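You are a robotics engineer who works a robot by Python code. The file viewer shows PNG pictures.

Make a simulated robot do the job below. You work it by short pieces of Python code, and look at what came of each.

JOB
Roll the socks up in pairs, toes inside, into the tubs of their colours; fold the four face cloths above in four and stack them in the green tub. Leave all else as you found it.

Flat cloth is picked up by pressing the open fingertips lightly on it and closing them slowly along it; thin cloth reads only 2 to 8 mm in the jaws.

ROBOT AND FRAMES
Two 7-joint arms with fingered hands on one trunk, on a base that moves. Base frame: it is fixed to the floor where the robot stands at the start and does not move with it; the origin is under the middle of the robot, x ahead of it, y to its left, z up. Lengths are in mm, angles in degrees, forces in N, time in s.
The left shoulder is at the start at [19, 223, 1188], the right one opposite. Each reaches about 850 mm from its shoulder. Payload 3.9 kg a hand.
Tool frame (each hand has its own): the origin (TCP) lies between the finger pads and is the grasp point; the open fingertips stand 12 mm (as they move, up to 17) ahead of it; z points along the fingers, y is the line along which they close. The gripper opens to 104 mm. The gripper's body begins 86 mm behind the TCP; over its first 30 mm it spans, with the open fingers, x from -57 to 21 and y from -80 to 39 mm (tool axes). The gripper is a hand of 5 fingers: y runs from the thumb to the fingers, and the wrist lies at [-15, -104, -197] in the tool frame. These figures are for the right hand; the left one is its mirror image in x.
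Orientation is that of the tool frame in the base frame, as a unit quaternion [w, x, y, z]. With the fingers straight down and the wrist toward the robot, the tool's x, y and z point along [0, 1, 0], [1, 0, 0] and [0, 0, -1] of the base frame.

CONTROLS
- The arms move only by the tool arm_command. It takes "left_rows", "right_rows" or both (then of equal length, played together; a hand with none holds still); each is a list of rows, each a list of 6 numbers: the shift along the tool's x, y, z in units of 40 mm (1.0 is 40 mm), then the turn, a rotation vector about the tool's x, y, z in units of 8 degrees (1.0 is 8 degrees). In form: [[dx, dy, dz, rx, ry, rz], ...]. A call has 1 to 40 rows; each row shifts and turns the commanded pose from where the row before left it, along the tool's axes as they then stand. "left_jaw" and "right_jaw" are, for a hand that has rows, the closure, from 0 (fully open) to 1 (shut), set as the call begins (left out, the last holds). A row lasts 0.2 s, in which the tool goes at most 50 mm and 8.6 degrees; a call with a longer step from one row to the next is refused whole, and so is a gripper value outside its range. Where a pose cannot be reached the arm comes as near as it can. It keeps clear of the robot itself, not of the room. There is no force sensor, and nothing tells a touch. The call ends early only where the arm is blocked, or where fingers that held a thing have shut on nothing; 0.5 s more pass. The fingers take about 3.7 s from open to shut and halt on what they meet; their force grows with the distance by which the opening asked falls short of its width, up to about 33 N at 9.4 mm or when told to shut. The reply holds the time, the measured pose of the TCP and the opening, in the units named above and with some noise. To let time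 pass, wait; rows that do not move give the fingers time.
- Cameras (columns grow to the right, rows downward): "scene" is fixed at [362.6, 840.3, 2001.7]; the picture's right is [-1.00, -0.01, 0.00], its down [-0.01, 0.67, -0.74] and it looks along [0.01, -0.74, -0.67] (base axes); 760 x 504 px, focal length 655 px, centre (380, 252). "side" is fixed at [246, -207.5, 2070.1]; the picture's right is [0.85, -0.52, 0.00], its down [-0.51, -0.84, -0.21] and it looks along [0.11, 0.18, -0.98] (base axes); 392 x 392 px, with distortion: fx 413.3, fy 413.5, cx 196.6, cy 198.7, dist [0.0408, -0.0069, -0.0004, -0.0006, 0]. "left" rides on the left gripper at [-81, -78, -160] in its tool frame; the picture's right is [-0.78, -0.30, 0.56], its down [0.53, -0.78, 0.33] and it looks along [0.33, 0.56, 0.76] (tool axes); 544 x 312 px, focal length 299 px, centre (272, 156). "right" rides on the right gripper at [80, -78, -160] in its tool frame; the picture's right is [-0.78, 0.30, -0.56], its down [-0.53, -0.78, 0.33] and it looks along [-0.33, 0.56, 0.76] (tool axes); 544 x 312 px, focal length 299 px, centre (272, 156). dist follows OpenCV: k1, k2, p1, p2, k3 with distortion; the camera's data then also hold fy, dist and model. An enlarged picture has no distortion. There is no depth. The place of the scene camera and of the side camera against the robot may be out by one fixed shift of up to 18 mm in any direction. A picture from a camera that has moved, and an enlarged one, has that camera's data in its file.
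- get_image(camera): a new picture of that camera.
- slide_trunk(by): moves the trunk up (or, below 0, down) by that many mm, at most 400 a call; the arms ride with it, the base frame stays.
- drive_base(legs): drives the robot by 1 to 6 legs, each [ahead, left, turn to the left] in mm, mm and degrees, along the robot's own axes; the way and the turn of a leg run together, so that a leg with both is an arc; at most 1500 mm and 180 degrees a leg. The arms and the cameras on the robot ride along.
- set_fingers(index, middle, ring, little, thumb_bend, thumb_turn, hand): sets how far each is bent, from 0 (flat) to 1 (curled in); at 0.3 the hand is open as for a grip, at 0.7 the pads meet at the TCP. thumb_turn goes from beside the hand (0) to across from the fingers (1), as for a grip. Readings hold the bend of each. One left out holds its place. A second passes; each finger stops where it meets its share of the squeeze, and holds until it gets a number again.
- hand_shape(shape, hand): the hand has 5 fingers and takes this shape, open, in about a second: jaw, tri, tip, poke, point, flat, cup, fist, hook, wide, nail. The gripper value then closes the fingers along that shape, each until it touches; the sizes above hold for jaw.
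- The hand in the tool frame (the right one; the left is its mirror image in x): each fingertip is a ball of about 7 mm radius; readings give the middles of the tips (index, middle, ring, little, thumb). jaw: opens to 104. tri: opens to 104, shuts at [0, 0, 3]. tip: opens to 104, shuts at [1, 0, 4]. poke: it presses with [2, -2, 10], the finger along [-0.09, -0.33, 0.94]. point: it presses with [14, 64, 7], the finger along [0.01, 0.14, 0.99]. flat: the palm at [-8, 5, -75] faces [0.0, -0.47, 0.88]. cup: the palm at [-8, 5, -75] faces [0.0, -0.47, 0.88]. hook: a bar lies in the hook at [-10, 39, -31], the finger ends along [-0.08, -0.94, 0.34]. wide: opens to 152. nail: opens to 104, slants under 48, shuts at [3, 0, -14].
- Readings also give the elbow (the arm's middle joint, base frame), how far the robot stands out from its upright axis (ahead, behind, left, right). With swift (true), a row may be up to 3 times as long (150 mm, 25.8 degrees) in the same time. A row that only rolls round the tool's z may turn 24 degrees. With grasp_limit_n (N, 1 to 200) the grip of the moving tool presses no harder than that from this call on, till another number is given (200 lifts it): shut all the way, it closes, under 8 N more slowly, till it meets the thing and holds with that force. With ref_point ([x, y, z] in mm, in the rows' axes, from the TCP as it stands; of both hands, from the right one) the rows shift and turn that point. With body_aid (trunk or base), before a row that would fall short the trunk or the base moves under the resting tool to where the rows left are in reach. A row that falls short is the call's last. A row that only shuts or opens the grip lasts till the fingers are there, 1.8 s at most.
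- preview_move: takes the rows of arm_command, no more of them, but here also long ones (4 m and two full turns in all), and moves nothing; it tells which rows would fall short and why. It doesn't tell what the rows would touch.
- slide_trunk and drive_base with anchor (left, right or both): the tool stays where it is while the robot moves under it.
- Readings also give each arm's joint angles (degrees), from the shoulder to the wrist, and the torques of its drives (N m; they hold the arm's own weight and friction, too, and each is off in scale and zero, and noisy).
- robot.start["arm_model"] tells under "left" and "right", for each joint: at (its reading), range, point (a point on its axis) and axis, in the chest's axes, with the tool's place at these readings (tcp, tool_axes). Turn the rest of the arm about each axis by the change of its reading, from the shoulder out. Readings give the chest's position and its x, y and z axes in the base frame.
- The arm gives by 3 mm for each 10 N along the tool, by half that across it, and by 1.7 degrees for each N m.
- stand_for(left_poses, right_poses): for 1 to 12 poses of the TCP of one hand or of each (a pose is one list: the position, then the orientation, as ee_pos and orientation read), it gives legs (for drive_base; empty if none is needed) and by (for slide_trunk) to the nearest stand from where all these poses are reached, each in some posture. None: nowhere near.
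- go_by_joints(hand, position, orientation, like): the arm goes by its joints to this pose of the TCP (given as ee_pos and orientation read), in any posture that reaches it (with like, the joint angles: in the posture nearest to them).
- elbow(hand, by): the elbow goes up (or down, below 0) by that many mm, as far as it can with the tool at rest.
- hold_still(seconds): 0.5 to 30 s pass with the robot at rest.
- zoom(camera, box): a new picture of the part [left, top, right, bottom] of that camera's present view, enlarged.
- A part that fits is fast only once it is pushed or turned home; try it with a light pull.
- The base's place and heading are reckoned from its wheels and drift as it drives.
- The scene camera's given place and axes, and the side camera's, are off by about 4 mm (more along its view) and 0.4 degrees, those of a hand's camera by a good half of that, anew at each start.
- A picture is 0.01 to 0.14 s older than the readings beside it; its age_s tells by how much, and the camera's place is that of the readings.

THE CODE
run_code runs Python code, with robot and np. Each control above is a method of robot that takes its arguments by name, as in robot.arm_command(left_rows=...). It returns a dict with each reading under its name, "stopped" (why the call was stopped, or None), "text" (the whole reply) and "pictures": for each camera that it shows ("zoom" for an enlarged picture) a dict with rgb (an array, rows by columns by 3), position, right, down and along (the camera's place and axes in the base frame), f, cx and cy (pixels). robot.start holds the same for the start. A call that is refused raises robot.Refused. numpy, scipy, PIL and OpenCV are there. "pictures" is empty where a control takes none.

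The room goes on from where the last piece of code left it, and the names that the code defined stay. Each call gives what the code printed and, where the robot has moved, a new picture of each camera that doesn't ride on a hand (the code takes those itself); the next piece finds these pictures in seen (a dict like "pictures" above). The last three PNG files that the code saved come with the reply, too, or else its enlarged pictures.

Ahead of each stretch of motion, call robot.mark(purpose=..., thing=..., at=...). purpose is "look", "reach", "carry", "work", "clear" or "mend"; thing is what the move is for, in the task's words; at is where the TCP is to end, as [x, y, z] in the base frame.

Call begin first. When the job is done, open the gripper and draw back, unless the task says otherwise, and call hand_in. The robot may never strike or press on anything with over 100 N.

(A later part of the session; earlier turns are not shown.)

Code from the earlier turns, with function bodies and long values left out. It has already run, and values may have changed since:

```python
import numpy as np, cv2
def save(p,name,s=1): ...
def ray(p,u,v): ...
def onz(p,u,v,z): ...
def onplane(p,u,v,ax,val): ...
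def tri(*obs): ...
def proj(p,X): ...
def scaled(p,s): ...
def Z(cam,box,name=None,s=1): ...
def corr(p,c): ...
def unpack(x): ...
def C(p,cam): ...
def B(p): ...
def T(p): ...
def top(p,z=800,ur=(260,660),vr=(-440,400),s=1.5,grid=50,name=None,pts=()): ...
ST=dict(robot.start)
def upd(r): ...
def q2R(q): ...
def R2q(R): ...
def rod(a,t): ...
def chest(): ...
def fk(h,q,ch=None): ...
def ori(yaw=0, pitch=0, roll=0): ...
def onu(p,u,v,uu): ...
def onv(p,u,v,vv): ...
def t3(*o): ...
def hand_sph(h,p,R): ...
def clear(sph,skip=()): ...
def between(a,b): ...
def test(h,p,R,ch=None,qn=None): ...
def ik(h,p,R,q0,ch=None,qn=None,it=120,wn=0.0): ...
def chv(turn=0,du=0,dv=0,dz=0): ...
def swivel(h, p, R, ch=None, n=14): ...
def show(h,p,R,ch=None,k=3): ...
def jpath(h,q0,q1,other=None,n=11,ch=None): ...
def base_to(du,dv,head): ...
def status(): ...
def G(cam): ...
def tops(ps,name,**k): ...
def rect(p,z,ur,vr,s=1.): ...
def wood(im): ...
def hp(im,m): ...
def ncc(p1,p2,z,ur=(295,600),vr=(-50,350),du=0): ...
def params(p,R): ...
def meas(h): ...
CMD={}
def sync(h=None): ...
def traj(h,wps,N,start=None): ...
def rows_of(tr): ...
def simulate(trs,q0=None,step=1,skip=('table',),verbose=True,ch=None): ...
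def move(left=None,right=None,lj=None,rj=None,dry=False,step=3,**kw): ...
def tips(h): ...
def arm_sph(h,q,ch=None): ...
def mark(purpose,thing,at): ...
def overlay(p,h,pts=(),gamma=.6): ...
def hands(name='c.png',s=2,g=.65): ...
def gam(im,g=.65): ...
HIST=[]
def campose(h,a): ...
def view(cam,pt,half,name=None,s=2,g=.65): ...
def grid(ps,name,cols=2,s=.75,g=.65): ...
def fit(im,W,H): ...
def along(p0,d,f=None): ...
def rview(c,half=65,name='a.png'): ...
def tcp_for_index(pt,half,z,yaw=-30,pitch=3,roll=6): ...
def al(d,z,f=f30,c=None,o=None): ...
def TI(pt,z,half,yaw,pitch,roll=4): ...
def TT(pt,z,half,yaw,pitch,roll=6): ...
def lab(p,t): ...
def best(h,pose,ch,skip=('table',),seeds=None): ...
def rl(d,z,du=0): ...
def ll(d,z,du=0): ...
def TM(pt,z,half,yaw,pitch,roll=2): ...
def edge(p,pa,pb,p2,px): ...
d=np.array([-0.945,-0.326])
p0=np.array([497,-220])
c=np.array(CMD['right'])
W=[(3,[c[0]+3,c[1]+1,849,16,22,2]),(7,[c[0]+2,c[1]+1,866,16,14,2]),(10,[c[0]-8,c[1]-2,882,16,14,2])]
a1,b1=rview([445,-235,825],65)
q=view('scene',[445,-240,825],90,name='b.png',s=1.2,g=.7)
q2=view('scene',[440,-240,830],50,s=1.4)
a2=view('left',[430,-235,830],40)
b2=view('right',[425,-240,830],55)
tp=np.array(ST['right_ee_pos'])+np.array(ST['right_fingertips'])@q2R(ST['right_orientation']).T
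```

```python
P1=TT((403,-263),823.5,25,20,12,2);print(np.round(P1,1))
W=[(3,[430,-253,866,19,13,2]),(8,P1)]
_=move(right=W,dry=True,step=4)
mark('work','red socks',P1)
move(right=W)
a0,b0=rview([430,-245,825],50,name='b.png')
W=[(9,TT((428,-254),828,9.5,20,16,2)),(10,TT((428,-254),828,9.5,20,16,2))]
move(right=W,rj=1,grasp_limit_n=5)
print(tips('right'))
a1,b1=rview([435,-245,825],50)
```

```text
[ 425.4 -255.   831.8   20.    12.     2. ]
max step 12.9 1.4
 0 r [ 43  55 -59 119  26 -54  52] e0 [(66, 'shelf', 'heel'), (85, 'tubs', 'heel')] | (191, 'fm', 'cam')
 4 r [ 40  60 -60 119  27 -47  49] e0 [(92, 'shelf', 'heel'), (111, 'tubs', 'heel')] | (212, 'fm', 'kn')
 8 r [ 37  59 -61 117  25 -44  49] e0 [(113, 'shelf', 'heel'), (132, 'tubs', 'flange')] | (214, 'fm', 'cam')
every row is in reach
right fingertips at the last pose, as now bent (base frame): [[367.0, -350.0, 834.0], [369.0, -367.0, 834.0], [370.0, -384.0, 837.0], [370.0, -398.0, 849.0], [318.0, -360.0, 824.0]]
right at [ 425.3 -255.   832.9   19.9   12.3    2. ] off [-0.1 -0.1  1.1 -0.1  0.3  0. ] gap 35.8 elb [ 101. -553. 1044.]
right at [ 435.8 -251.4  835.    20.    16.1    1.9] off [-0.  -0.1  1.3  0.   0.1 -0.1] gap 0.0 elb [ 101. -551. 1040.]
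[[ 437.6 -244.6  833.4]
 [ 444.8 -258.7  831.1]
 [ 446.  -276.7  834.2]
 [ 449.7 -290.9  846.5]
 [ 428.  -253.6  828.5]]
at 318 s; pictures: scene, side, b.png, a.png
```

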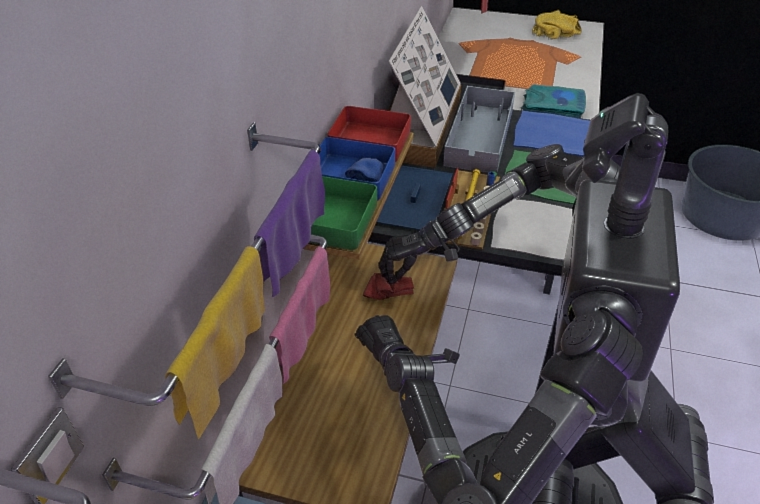

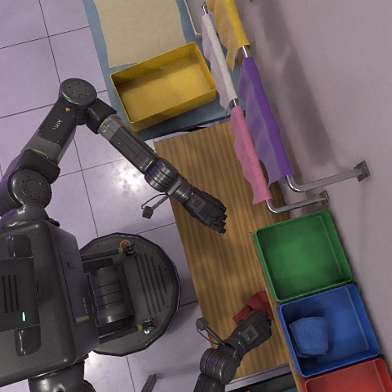

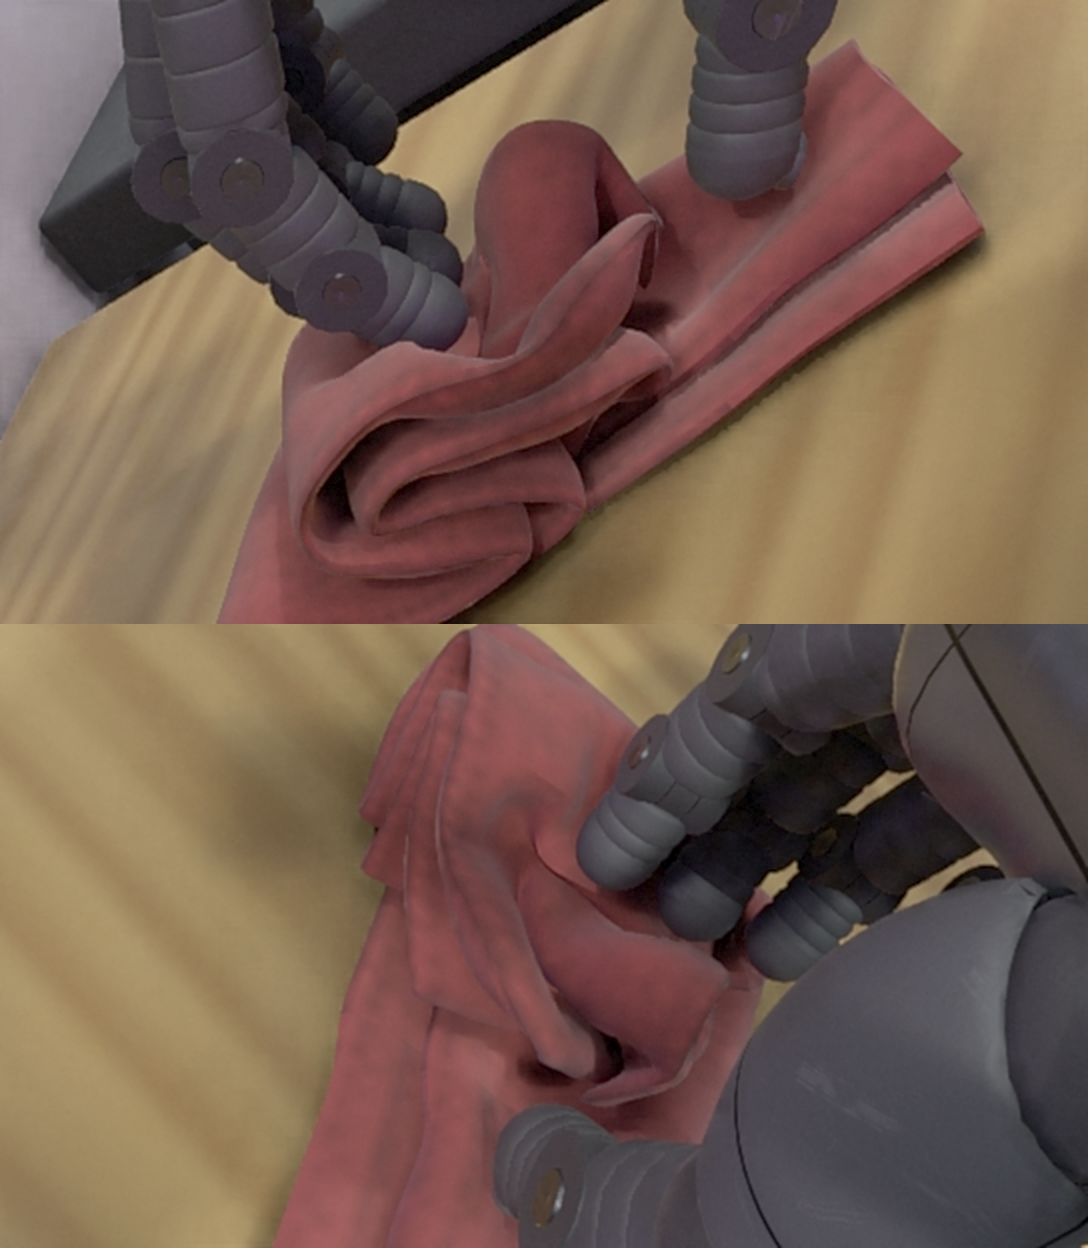

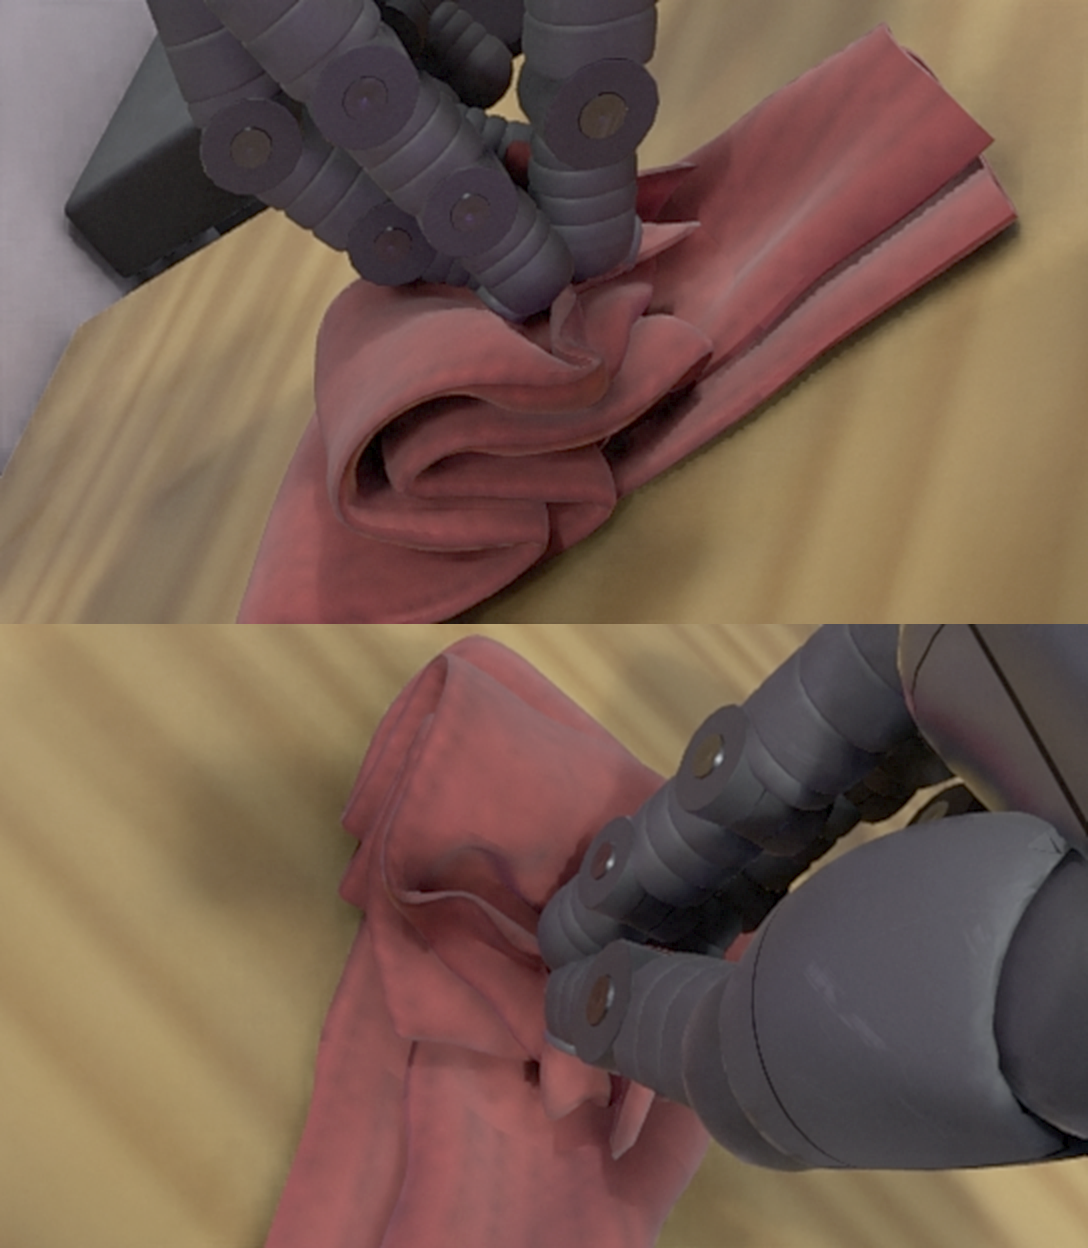

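```python
c=np.array(CMD['right'])
move(right=[(4,[c[0]-20,c[1]-5,836,20,16,2])])
a1,b1=rview([425,-245,822],50)
q=view('scene',[435,-240,825],70,name='b.png',s=1.2,g=.7)
```

```text
right at [ 415.2 -256.1  837.1   20.    16.1    1.9] off [-0.6  0.2  1.1  0.   0.1 -0.1] gap 0.0 elb [  87. -560. 1046.]
at 319 s; pictures: scene, side, a.png, b.png
```

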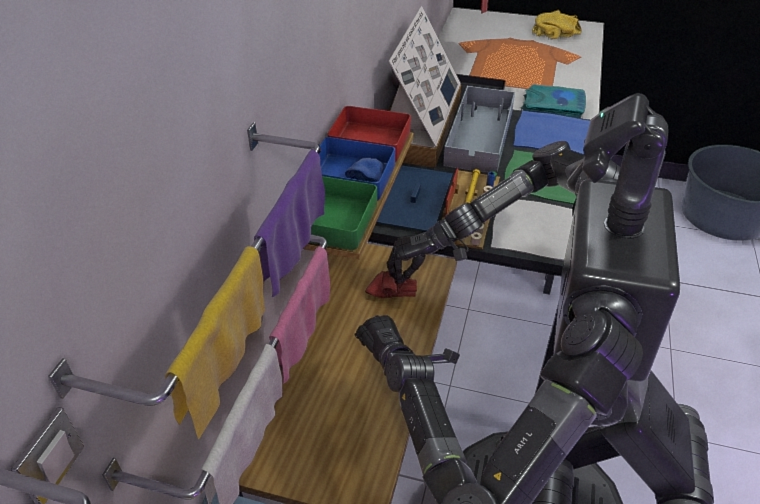

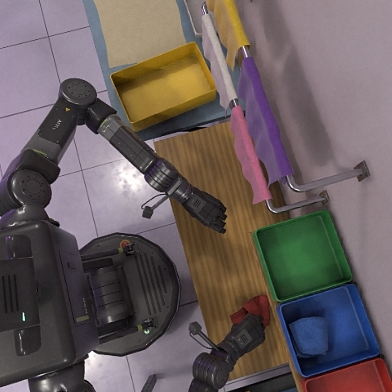

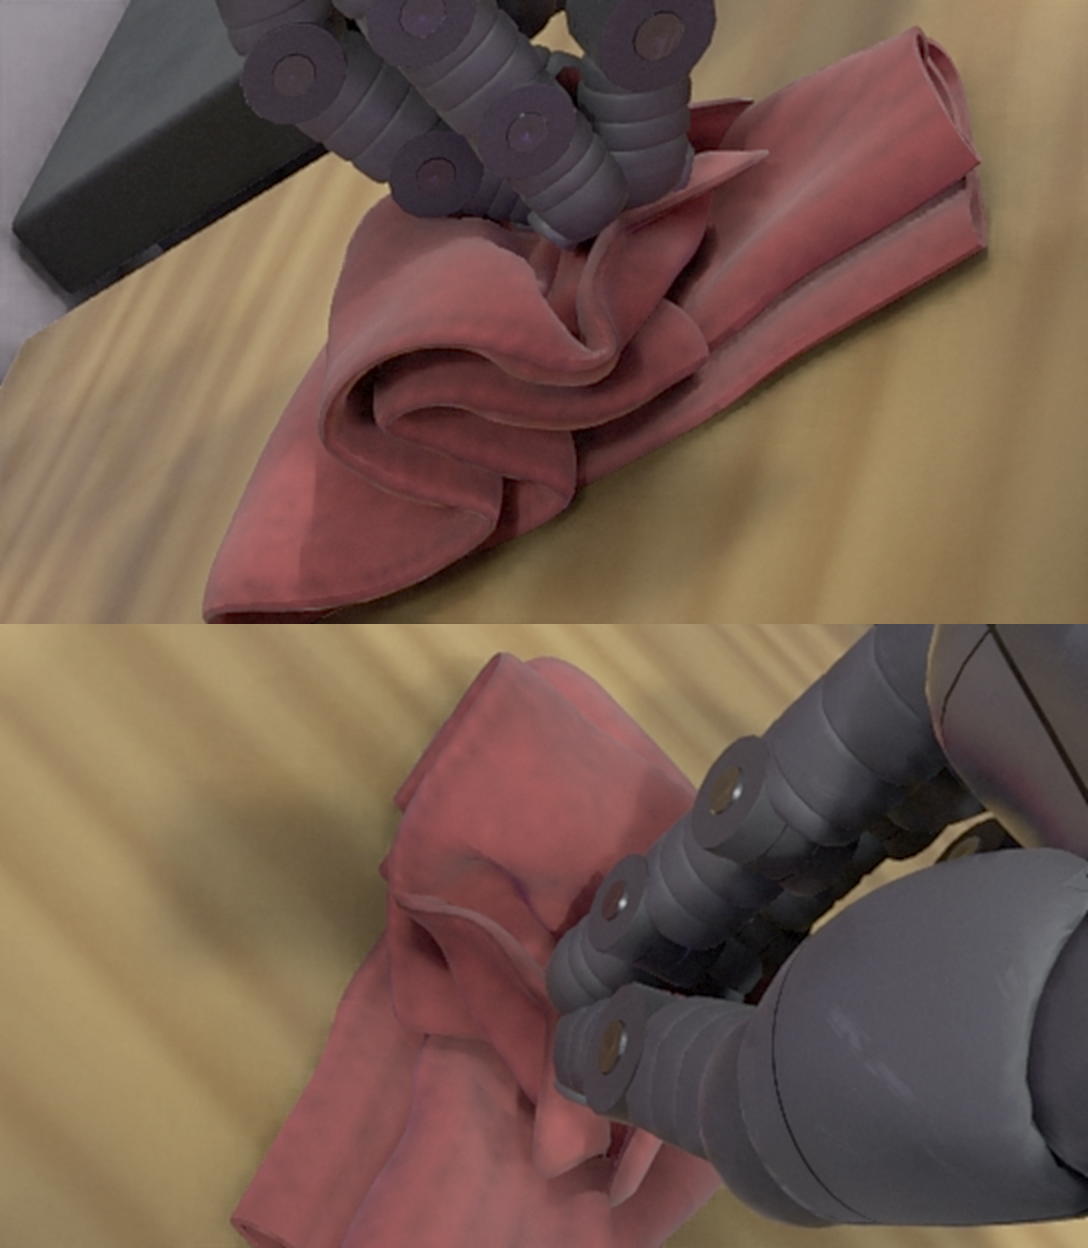

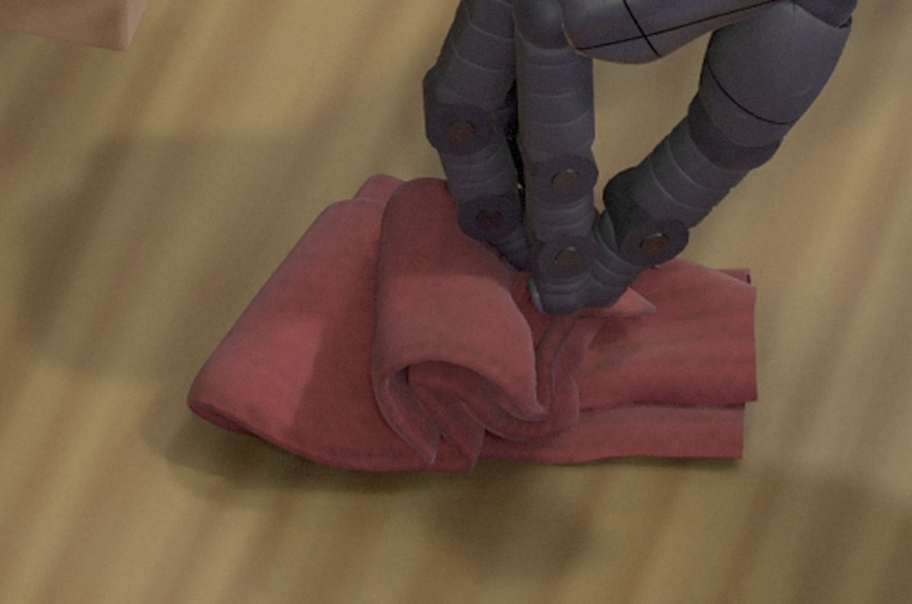

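```python
c=np.array(CMD['right'])
move(right=[(4,[c[0]+10,c[1]+3,862,18,24,2])])
a1,b1=rview([430,-245,832],55)
q=view('scene',[435,-240,830],70,name='b.png',s=1.2,g=.7)
```

```text
right at [ 425.1 -253.5  863.4   18.3   24.1    1.8] off [-0.7 -0.2  1.4  0.3  0.1 -0.2] gap 0.0 elb [  73. -560. 1040.]
at 320 s; pictures: scene, side, a.png, b.png
```

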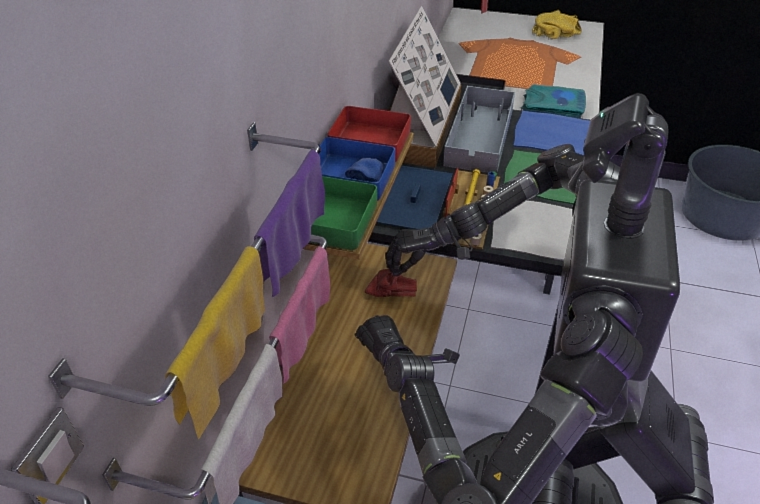

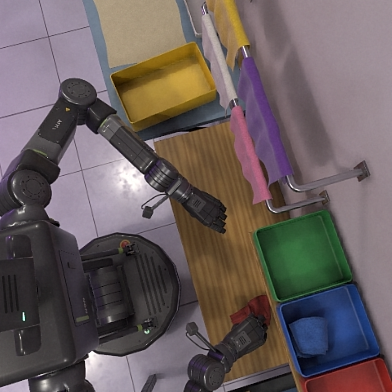

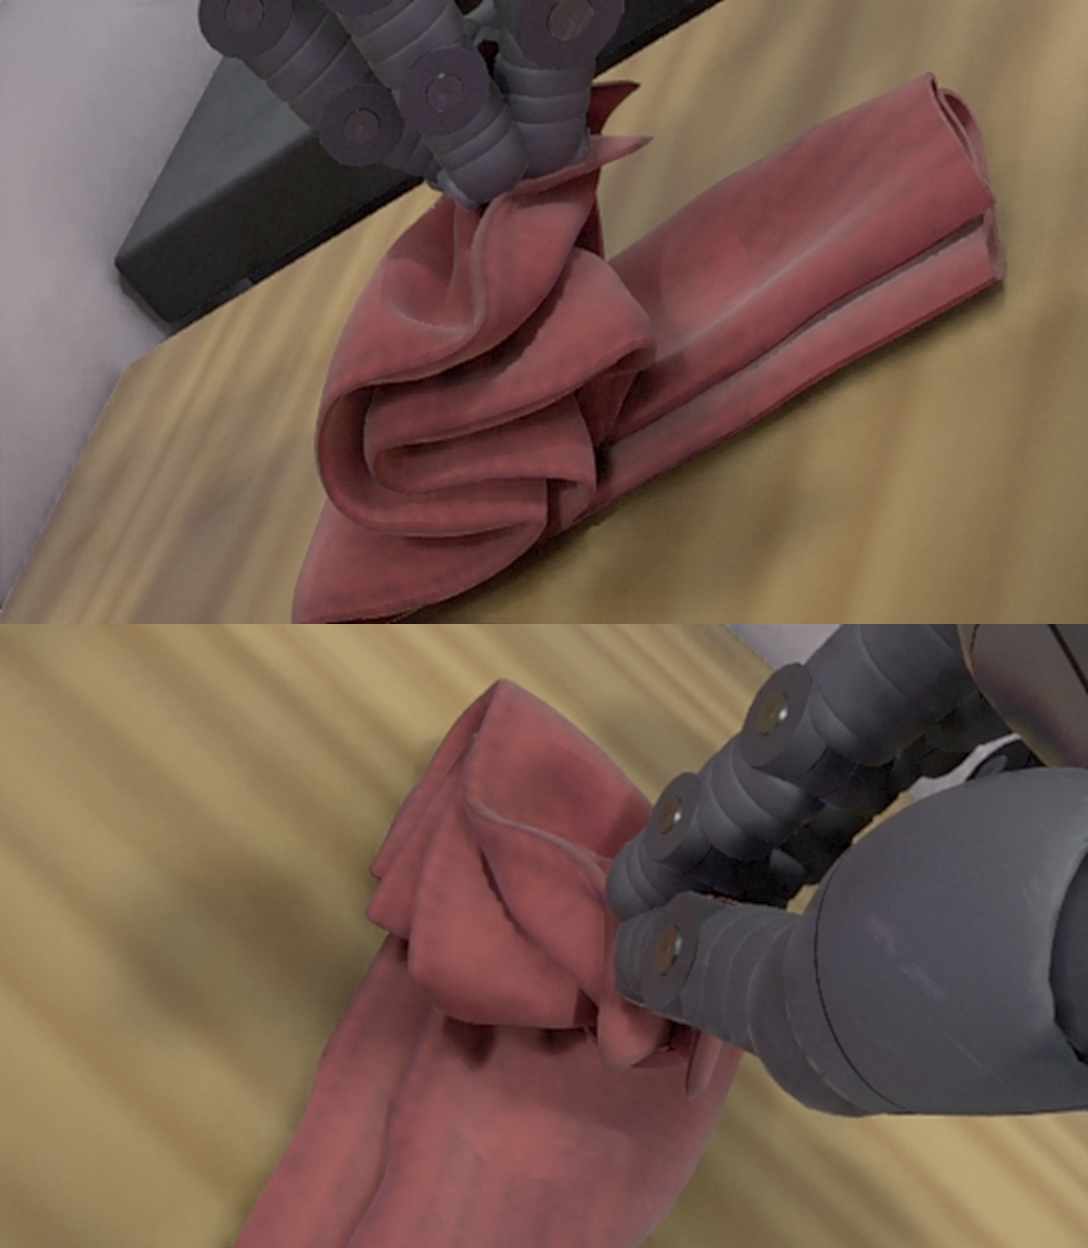

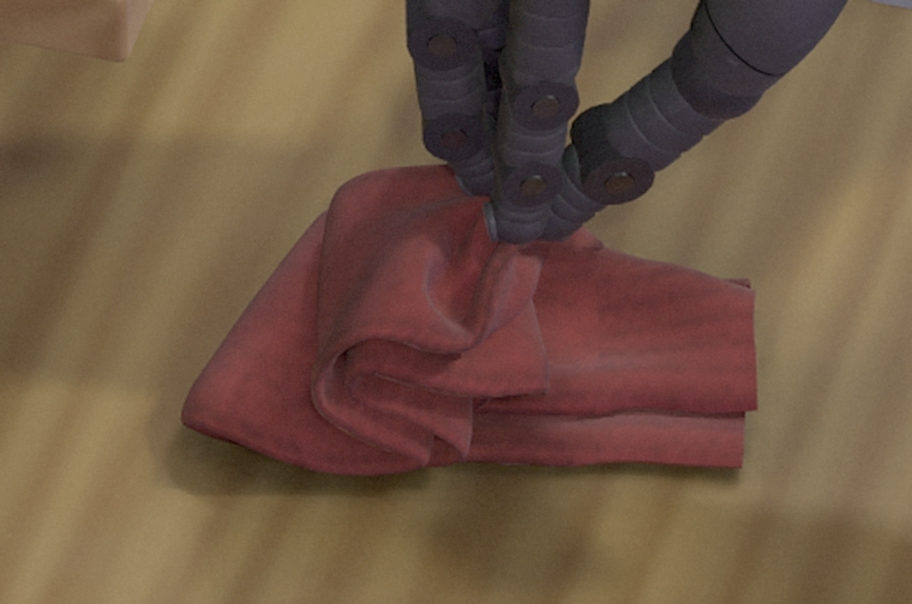

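```python
status()
print(CMD)
```

```text
left tcp [399.4  19.  905.3] gap 38.2 q [ 43  55 -65 122  39 -24  15] elb [ 123.  425. 1042.] [(59, 'lowcloth', 'lit'), (99, 'table', 'thm'), (108, 'tray', 'fore')]
right tcp [ 425.1 -253.5  863.4] gap 0.0 q [ 28  62 -54 123   6 -40  62] elb [  73. -560. 1040.] [(64, 'table', 'thm'), (116, 'shelf', 'heel'), (135, 'tubs', 'heel')]
t 320.1 base [-32.8 -57.3] -15.2 chest z 1188.0 stopped None
{'left': array([400.,  20., 905., -58.,  29.,   8.]), 'right': array([ 425.79111509, -253.28311168,  862.        ,   18.        ,
         24.        ,    2.        ])}
at 320 s; pictures: none, as the robot has not moved
```

```python
rview([430,-250,830],85)
ps=robot.get_image(camera='scene')['pictures']['scene']
c=proj(ps,np.array([430,-250,820.]))
print(c)
```

```text
[356.82978116 313.52573981]
at 320 s; pictures: a.png
```

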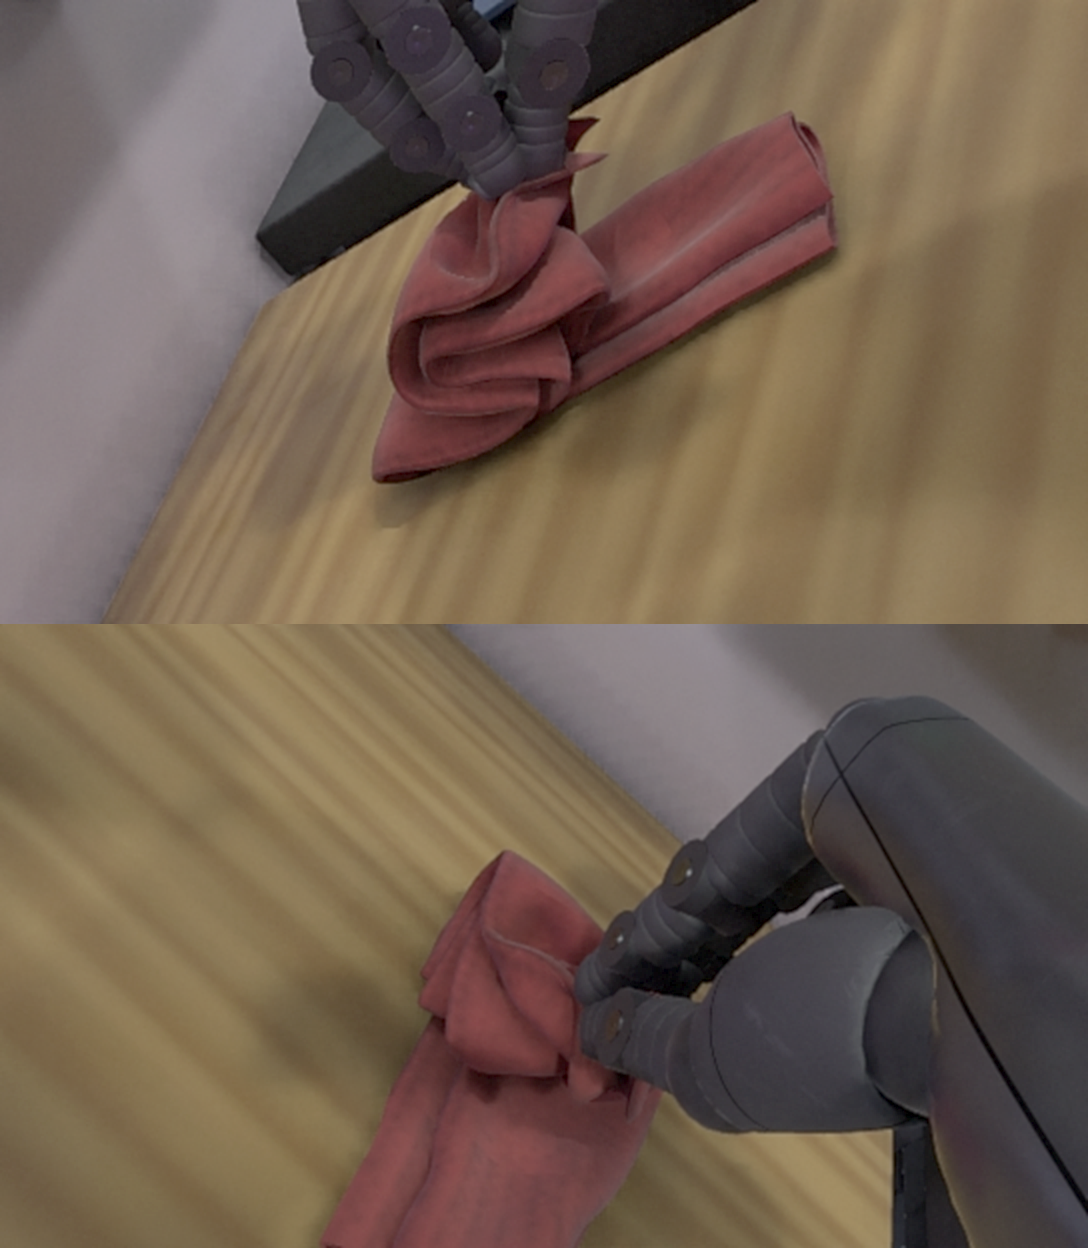

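```python
a1,b1=rview([435,-240,830],55)
sc=view('scene',[430,-240,820],90,s=1);sd=view('side',[430,-240,820],90,s=1)
save(np.hstack([fit(gam(sc['rgb'],.8),760,600),fit(gam(sd['rgb'],.8),600,600)]),'b.png')
print(sc['rgb'].shape,sd['rgb'].shape); tips('right')
print(T(a1['position']),T(b1['position']))
```

```text
(504, 760, 3) (392, 392, 3)
[238.1353304   82.36230484 995.92801575] [ 270.83153484 -225.08521169  979.35005041]
at 320 s; pictures: a.png, b.png
```

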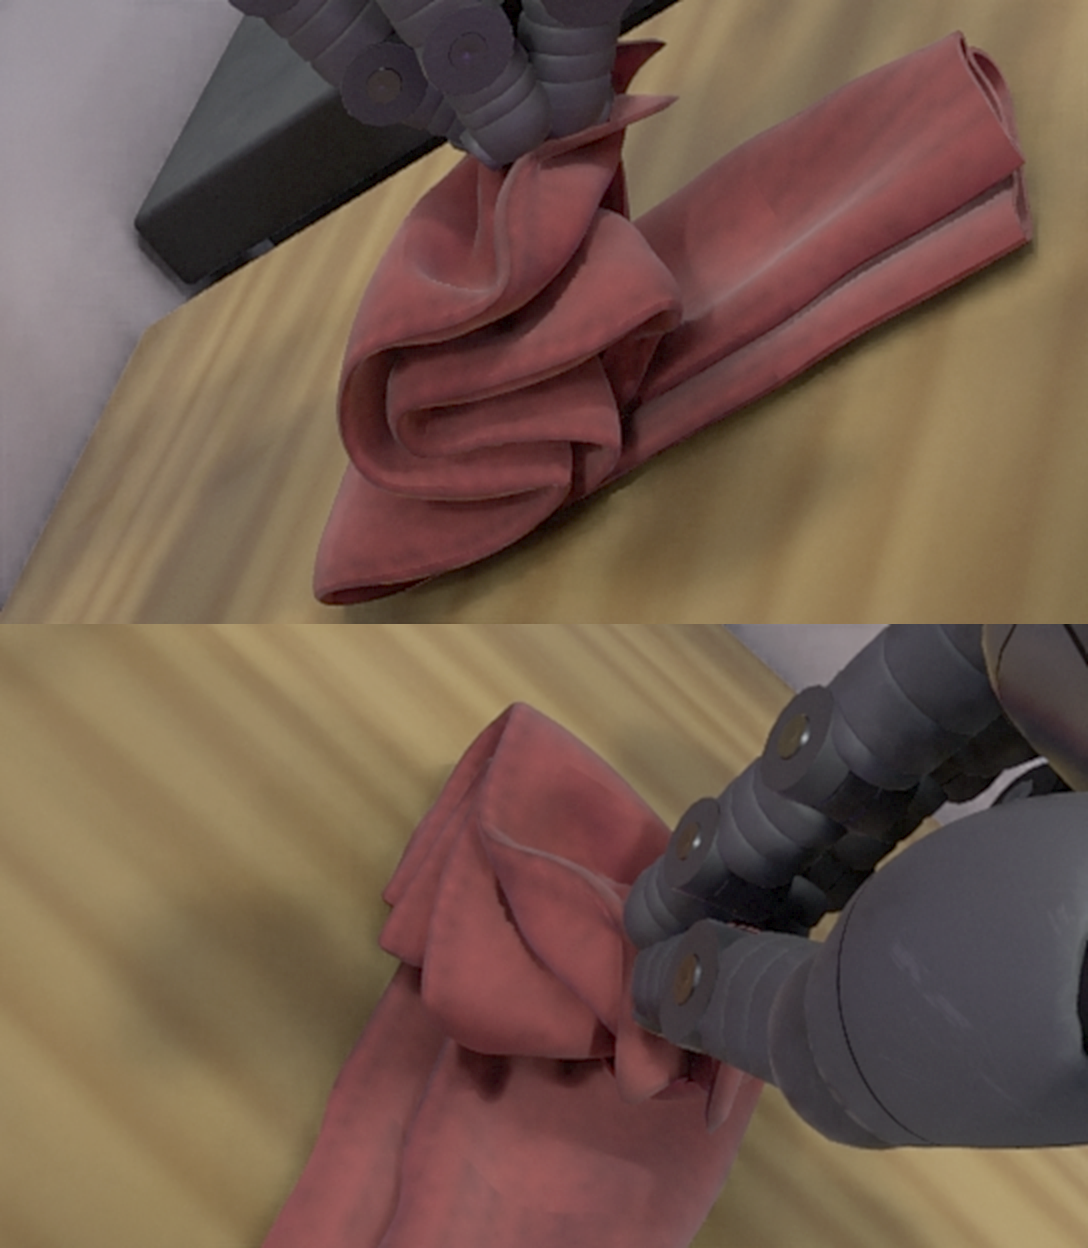

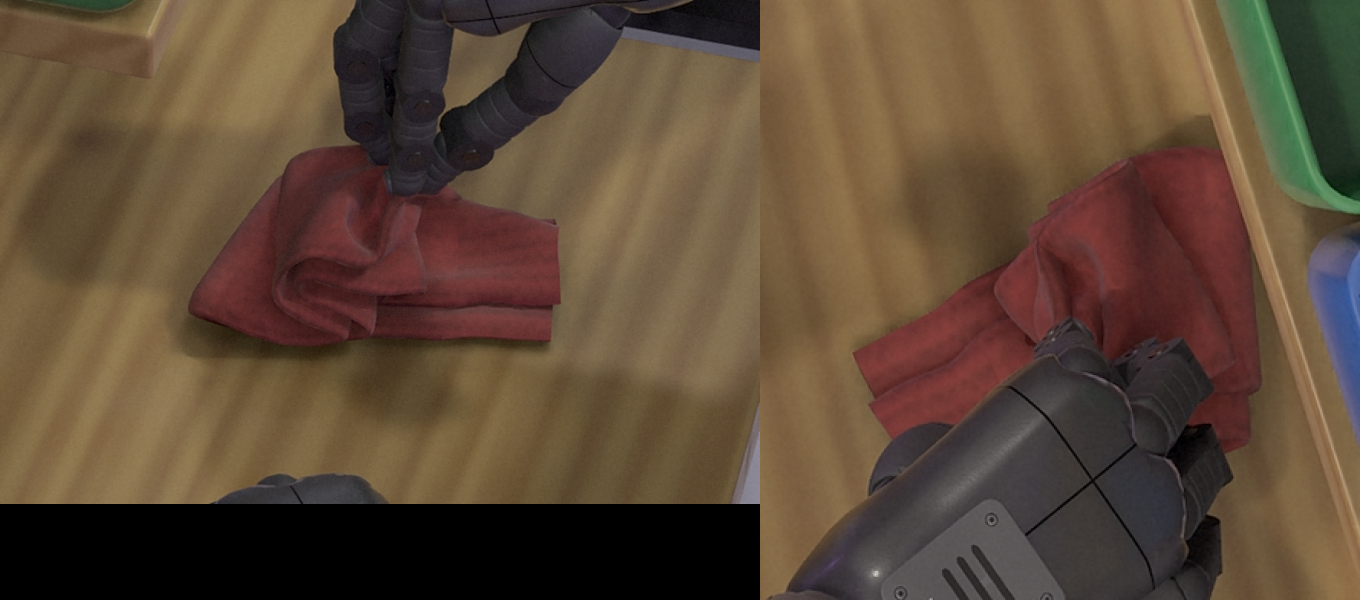

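```python
for n,pa,pb in [('inner nose L',(680,305),(428,376)),('Z nose in',(618,445),(383,321)),('Z nose out',(568,485),(385,276)),('P1 top out',(360,355),(515,79)),('outer flap edge',(497,297),(487,208)),('inner tip',(625,405),(490,471)),('toe out',(678,98),(630,475))]:
    X,e=t3((a1,)+pa,(b1,)+pb);R=rod([0,0,1],np.radians(-18));d=R@(X-np.array([426,-253,0]));print(n,X,np.round(e,1),'along,across',d[:2].round())
print(tips('right'))
for n,px in [('far L',(315,595)),('cuffL low',(1030,240)),('cuffL up',(1022,163)),('cuffR up',(960,33))]:
    X=T(onz(a1,*px,804));d=R@(X-np.array([426,-253,0]));print(n,X.round(),d[:2].round())
```

```text
inner nose L [ 411. -231.  826.] [0.3 0.3] along,across [-7. 26.]
Z nose in [ 427. -219.  812.] [0.6 0.6] along,across [11. 32.]
Z nose out [ 435. -214.  812.] [0.6 0.6] along,across [21. 34.]
P1 top out [ 445. -208.  856.] [0. 0.] along,across [32. 37.]
outer flap edge [ 427. -220.  847.] [0.8 0.8] along,across [11. 31.]
inner tip [ 438. -253.  796.] [5.3 5.3] along,across [11. -4.]
toe out [ 407. -264.  843.] [0.2 0.2] along,across [-21.  -5.]
[[ 425.6 -246.5  859.3]
 [ 435.6 -261.2  860.4]
 [ 434.6 -279.1  862.8]
 [ 436.2 -293.9  874.7]
 [ 420.1 -254.7  856.1]]
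far L [ 503. -226.  804.] [81.  2.]
cuffL low [ 367. -241.  804.] [-53.  30.]
cuffL up [ 371. -264.  804.] [-56.   7.]
cuffR up [ 388. -317.  804.] [-56. -49.]
at 320 s; pictures: none, as the robot has not moved
```

```python
p0=robot.start['pictures']['scene']
try: p0=C(p0,'scene')
except Exception as e: print(e)
top(p0,z=805,s=1.6,name='b.png')
for px in [(428,376),(440,405),(470,426),(540,434),(610,431)]:
    X=T(onz(b1,*px,824));d=R@(X-np.array([426,-253,0]));print(X.round(),d[:2].round())
print([ (round(h[0])) for h in HIST])
```

```text
[ 412. -231.  824.] [-6. 25.]
[ 410. -236.  824.] [-10.  21.]
[ 410. -242.  824.] [-11.  16.]
[ 419. -252.  824.] [-6.  3.]
[ 430. -262.  824.] [  1. -10.]
[71, 72, 75, 78, 83, 87, 89, 91, 93, 98, 104, 111, 113, 117, 119, 122, 125, 134, 137, 140, 149, 151, 166, 168, 173, 175, 179, 255, 258, 259, 264, 266, 269, 271, 275, 279, 281, 284, 285, 288, 292, 295, 298, 302, 305, 307, 309, 313, 315, 317, 319, 320, 320, 320]
at 320 s; pictures: b.png
```

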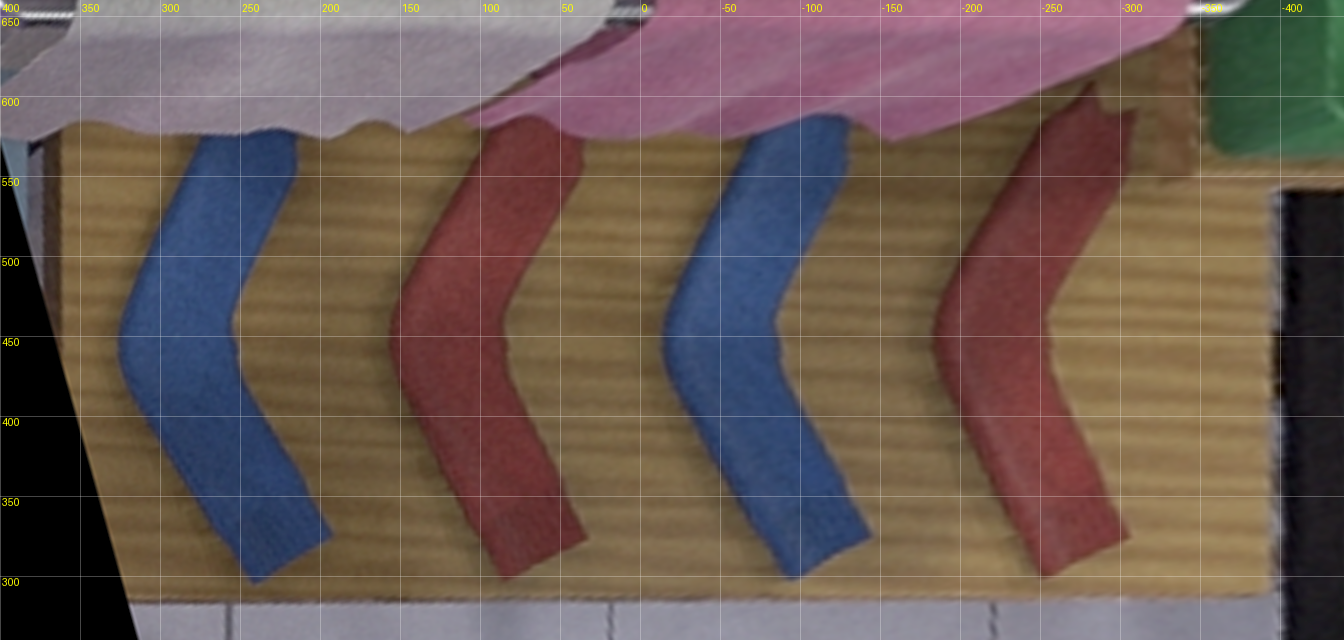

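```python
O=np.array([426,-253.]);ea=np.array([np.cos(np.radians(18)),np.sin(np.radians(18))]);ec=np.array([-ea[1],ea[0]])
def PA(a,c=0): return O+a*ea+c*ec
w1=TT(PA(-22,3),822,8,18,30,2)
print(np.round(w1,1))
mark('mend','red socks',w1)
move(right=[(4,w1)],grasp_limit_n=5)
rview([425,-245,825],55)
print(tips('right'))
```

```text
[ 409.3 -255.4  828.8   18.    30.     2. ]
right at [ 408.6 -255.4  830.2   18.1   30.2    2. ] off [-0.7 -0.   1.4  0.1  0.2  0. ] gap 0.0 elb [  35. -553. 1011.]
[[ 409.6 -248.3  826.4]
 [ 419.6 -262.8  827.8]
 [ 418.1 -281.   829.6]
 [ 418.6 -296.3  841.1]
 [ 404.8 -257.2  822.6]]
at 321 s; pictures: scene, side, a.png
```

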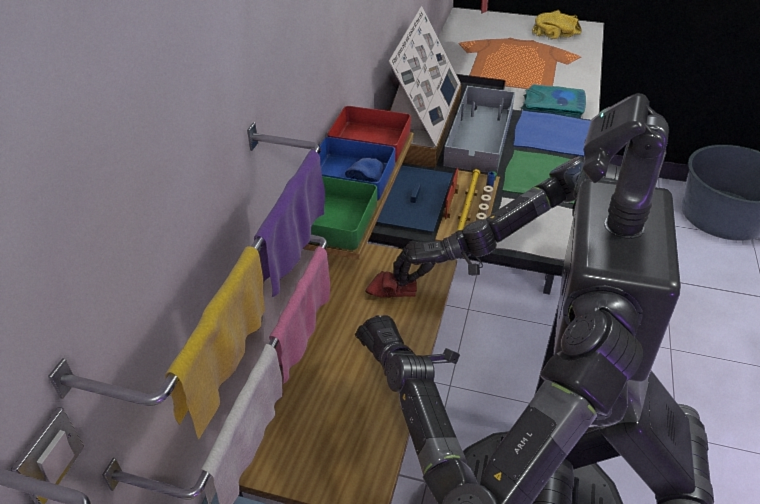

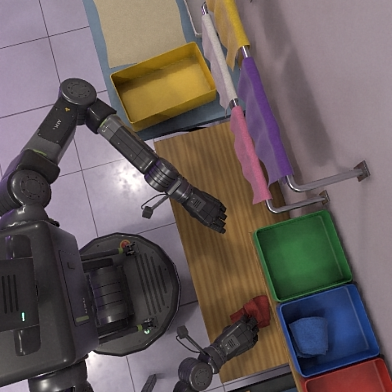

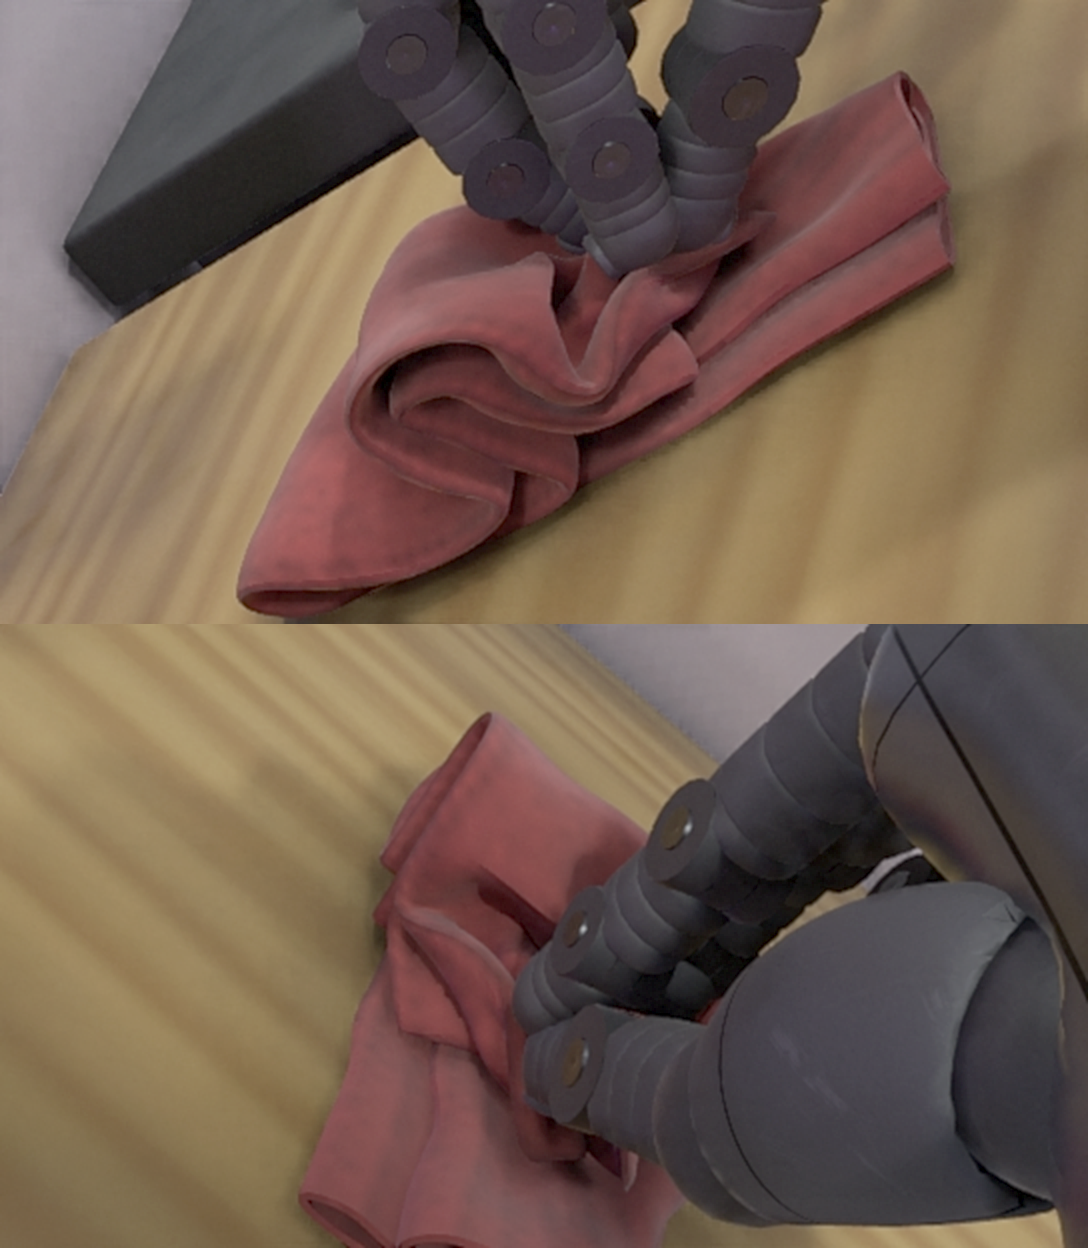

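```python
_,a1,b1=HIST[-1]
def AC(X): return (R@(np.array(X)-np.array([426,-253,0])))[:2].round()
for n,pa,pb in [('inner nose L',(695,378),(403,406)),('nose2',(675,330),(470,426)),('Z nose in',(577,440),(376,292)),('Z nose out',(510,505),(381,236)),('P1 top out',(400,355),(490,88)),('outer edge',(590,395),(400,283)),('toe out',(773,213),(582,532))]:
    X,e=t3((a1,)+pa,(b1,)+pb);print(n,X,np.round(e,1),'along,across',AC(X))
for t in tips('right'): print(AC(t),t[2])
```

```text
inner nose L [ 406. -236.  806.] [0.9 0.9] along,across [-14.  22.]
nose2 [ 410. -247.  809.] [1.2 1.2] along,across [-13.  11.]
Z nose in [ 419. -220.  812.] [2.2 2.2] along,across [ 4. 34.]
Z nose out [ 432. -213.  811.] [0.6 0.6] along,across [18. 36.]
P1 top out [ 430. -212.  848.] [0.6 0.6] along,across [16. 38.]
outer edge [ 414. -222.  819.] [1.1 1.1] along,across [-2. 33.]
toe out [ 398. -271.  812.] [2.1 2.1] along,across [-32.  -8.]
[-14.  10.] 826.4
[-9. -7.] 827.8
[-16. -24.] 829.6
[-20. -39.] 841.1
[-21.   3.] 822.6
at 321 s; pictures: none, as the robot has not moved
```

```python
w=[(2,TT(PA(-24,3),821,11,18,32,2)),(5,TT(PA(-26,3),818,19,18,27,2))]
mark('mend','red socks',w[-1][1])
move(right=w,rj=1-24/104,grasp_limit_n=200)
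a1,b1=rview([420,-245,820],50)
for t in tips('right'): print(AC(t),t[2])
```

```text
right at [ 414.6 -253.5  831.6   18.    27.     2.1] off [-0.5  0.   2.1 -0.  -0.   0.1] gap 25.2 elb [  52. -554. 1018.]
[9. 9.] 837.1
[ 8. -8.] 838.4
[  7. -24.] 839.7
[  3. -39.] 851.2
[-27.   4.] 820.1
at 323 s; pictures: scene, side, a.png
```

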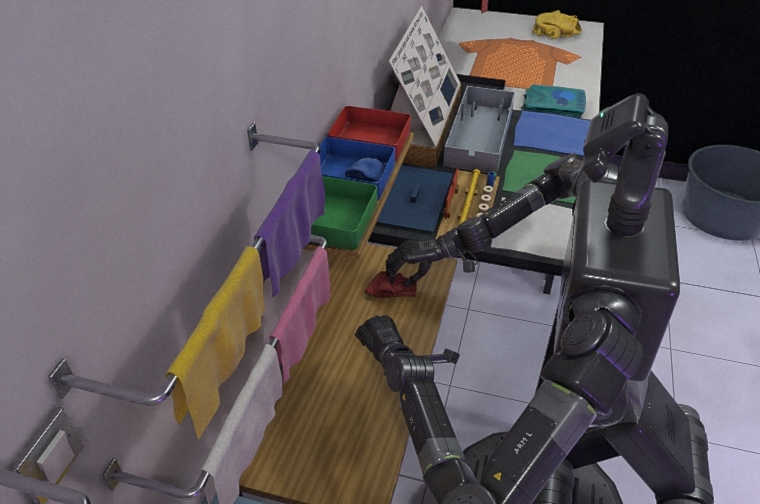

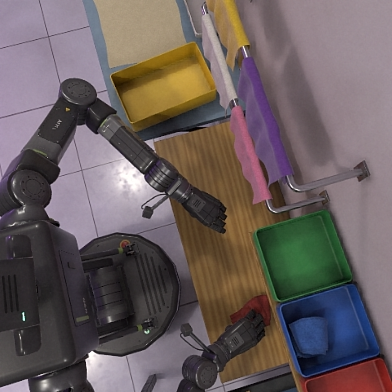

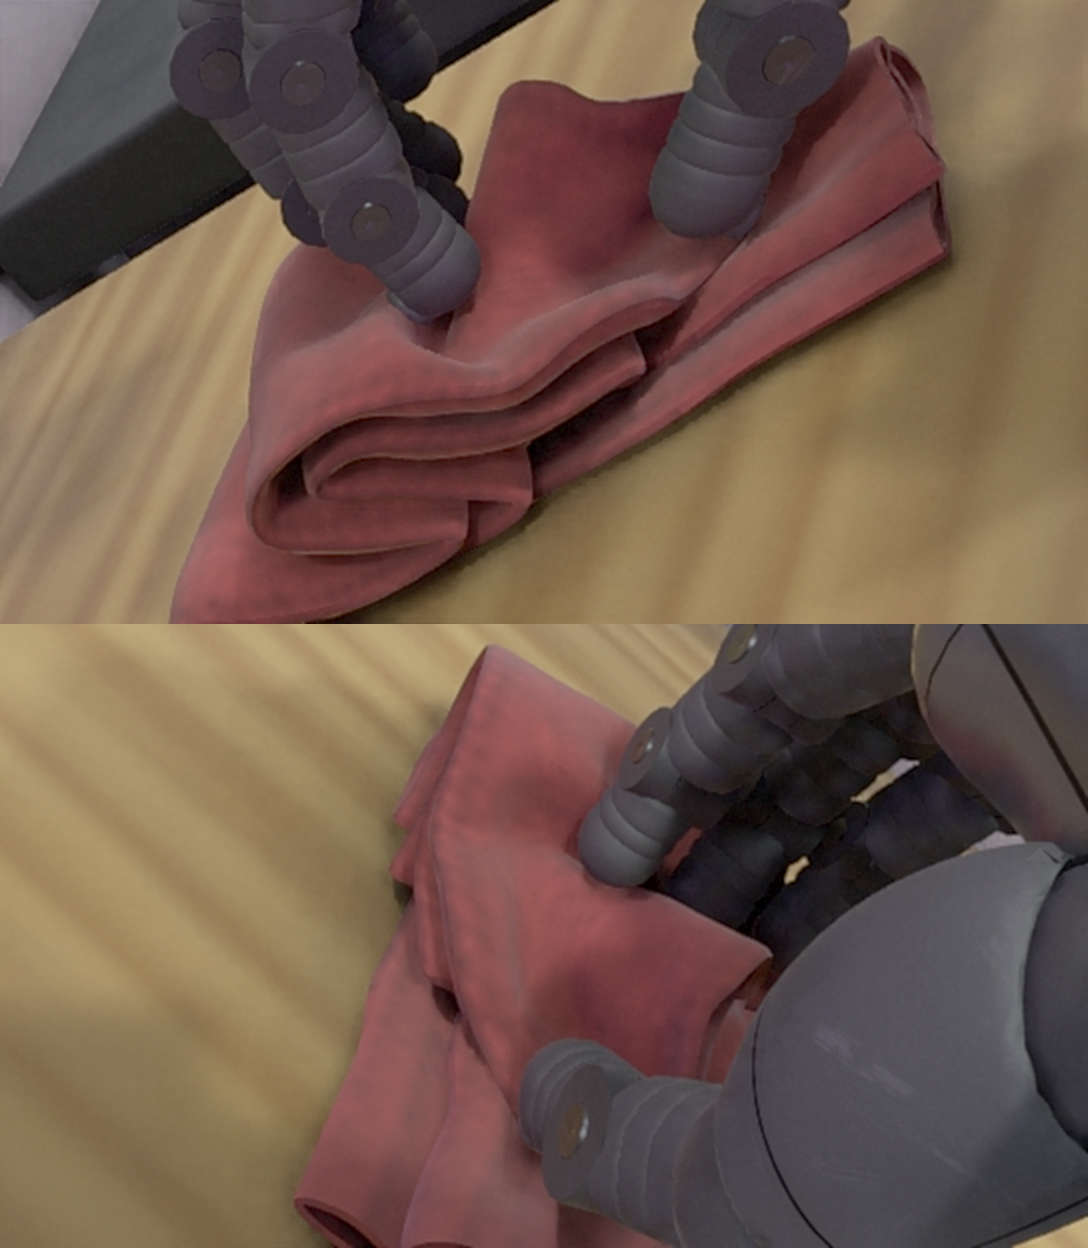

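```python
w=[(2,TT(PA(-26,3),817,17,18,16,2)),(4,TT(PA(-26,3),816,13,18,8,2)),(7,TT(PA(-26,3),816,9,18,6,2)),(10,TT(PA(-26,3),816,9,18,6,2))]
mark('reach','red socks, both toes',w[-1][1])
move(right=w,rj=1,grasp_limit_n=5)
a0,b0=rview([415,-250,820],50,name='b.png')
for t in tips('right'): print(AC(t),t[2])
```

```text
right at [ 408.4 -255.1  822.9   18.1    6.1    2.1] off [-0.2  0.5  2.8  0.1  0.1  0.1] gap 0.0 elb [ 110. -550. 1047.]
[-13.  10.] 818.7
[-12.  -8.] 818.2
[-17. -24.] 821.5
[-18. -39.] 833.6
[-26.   3.] 817.9
at 325 s; pictures: scene, side, b.png
```

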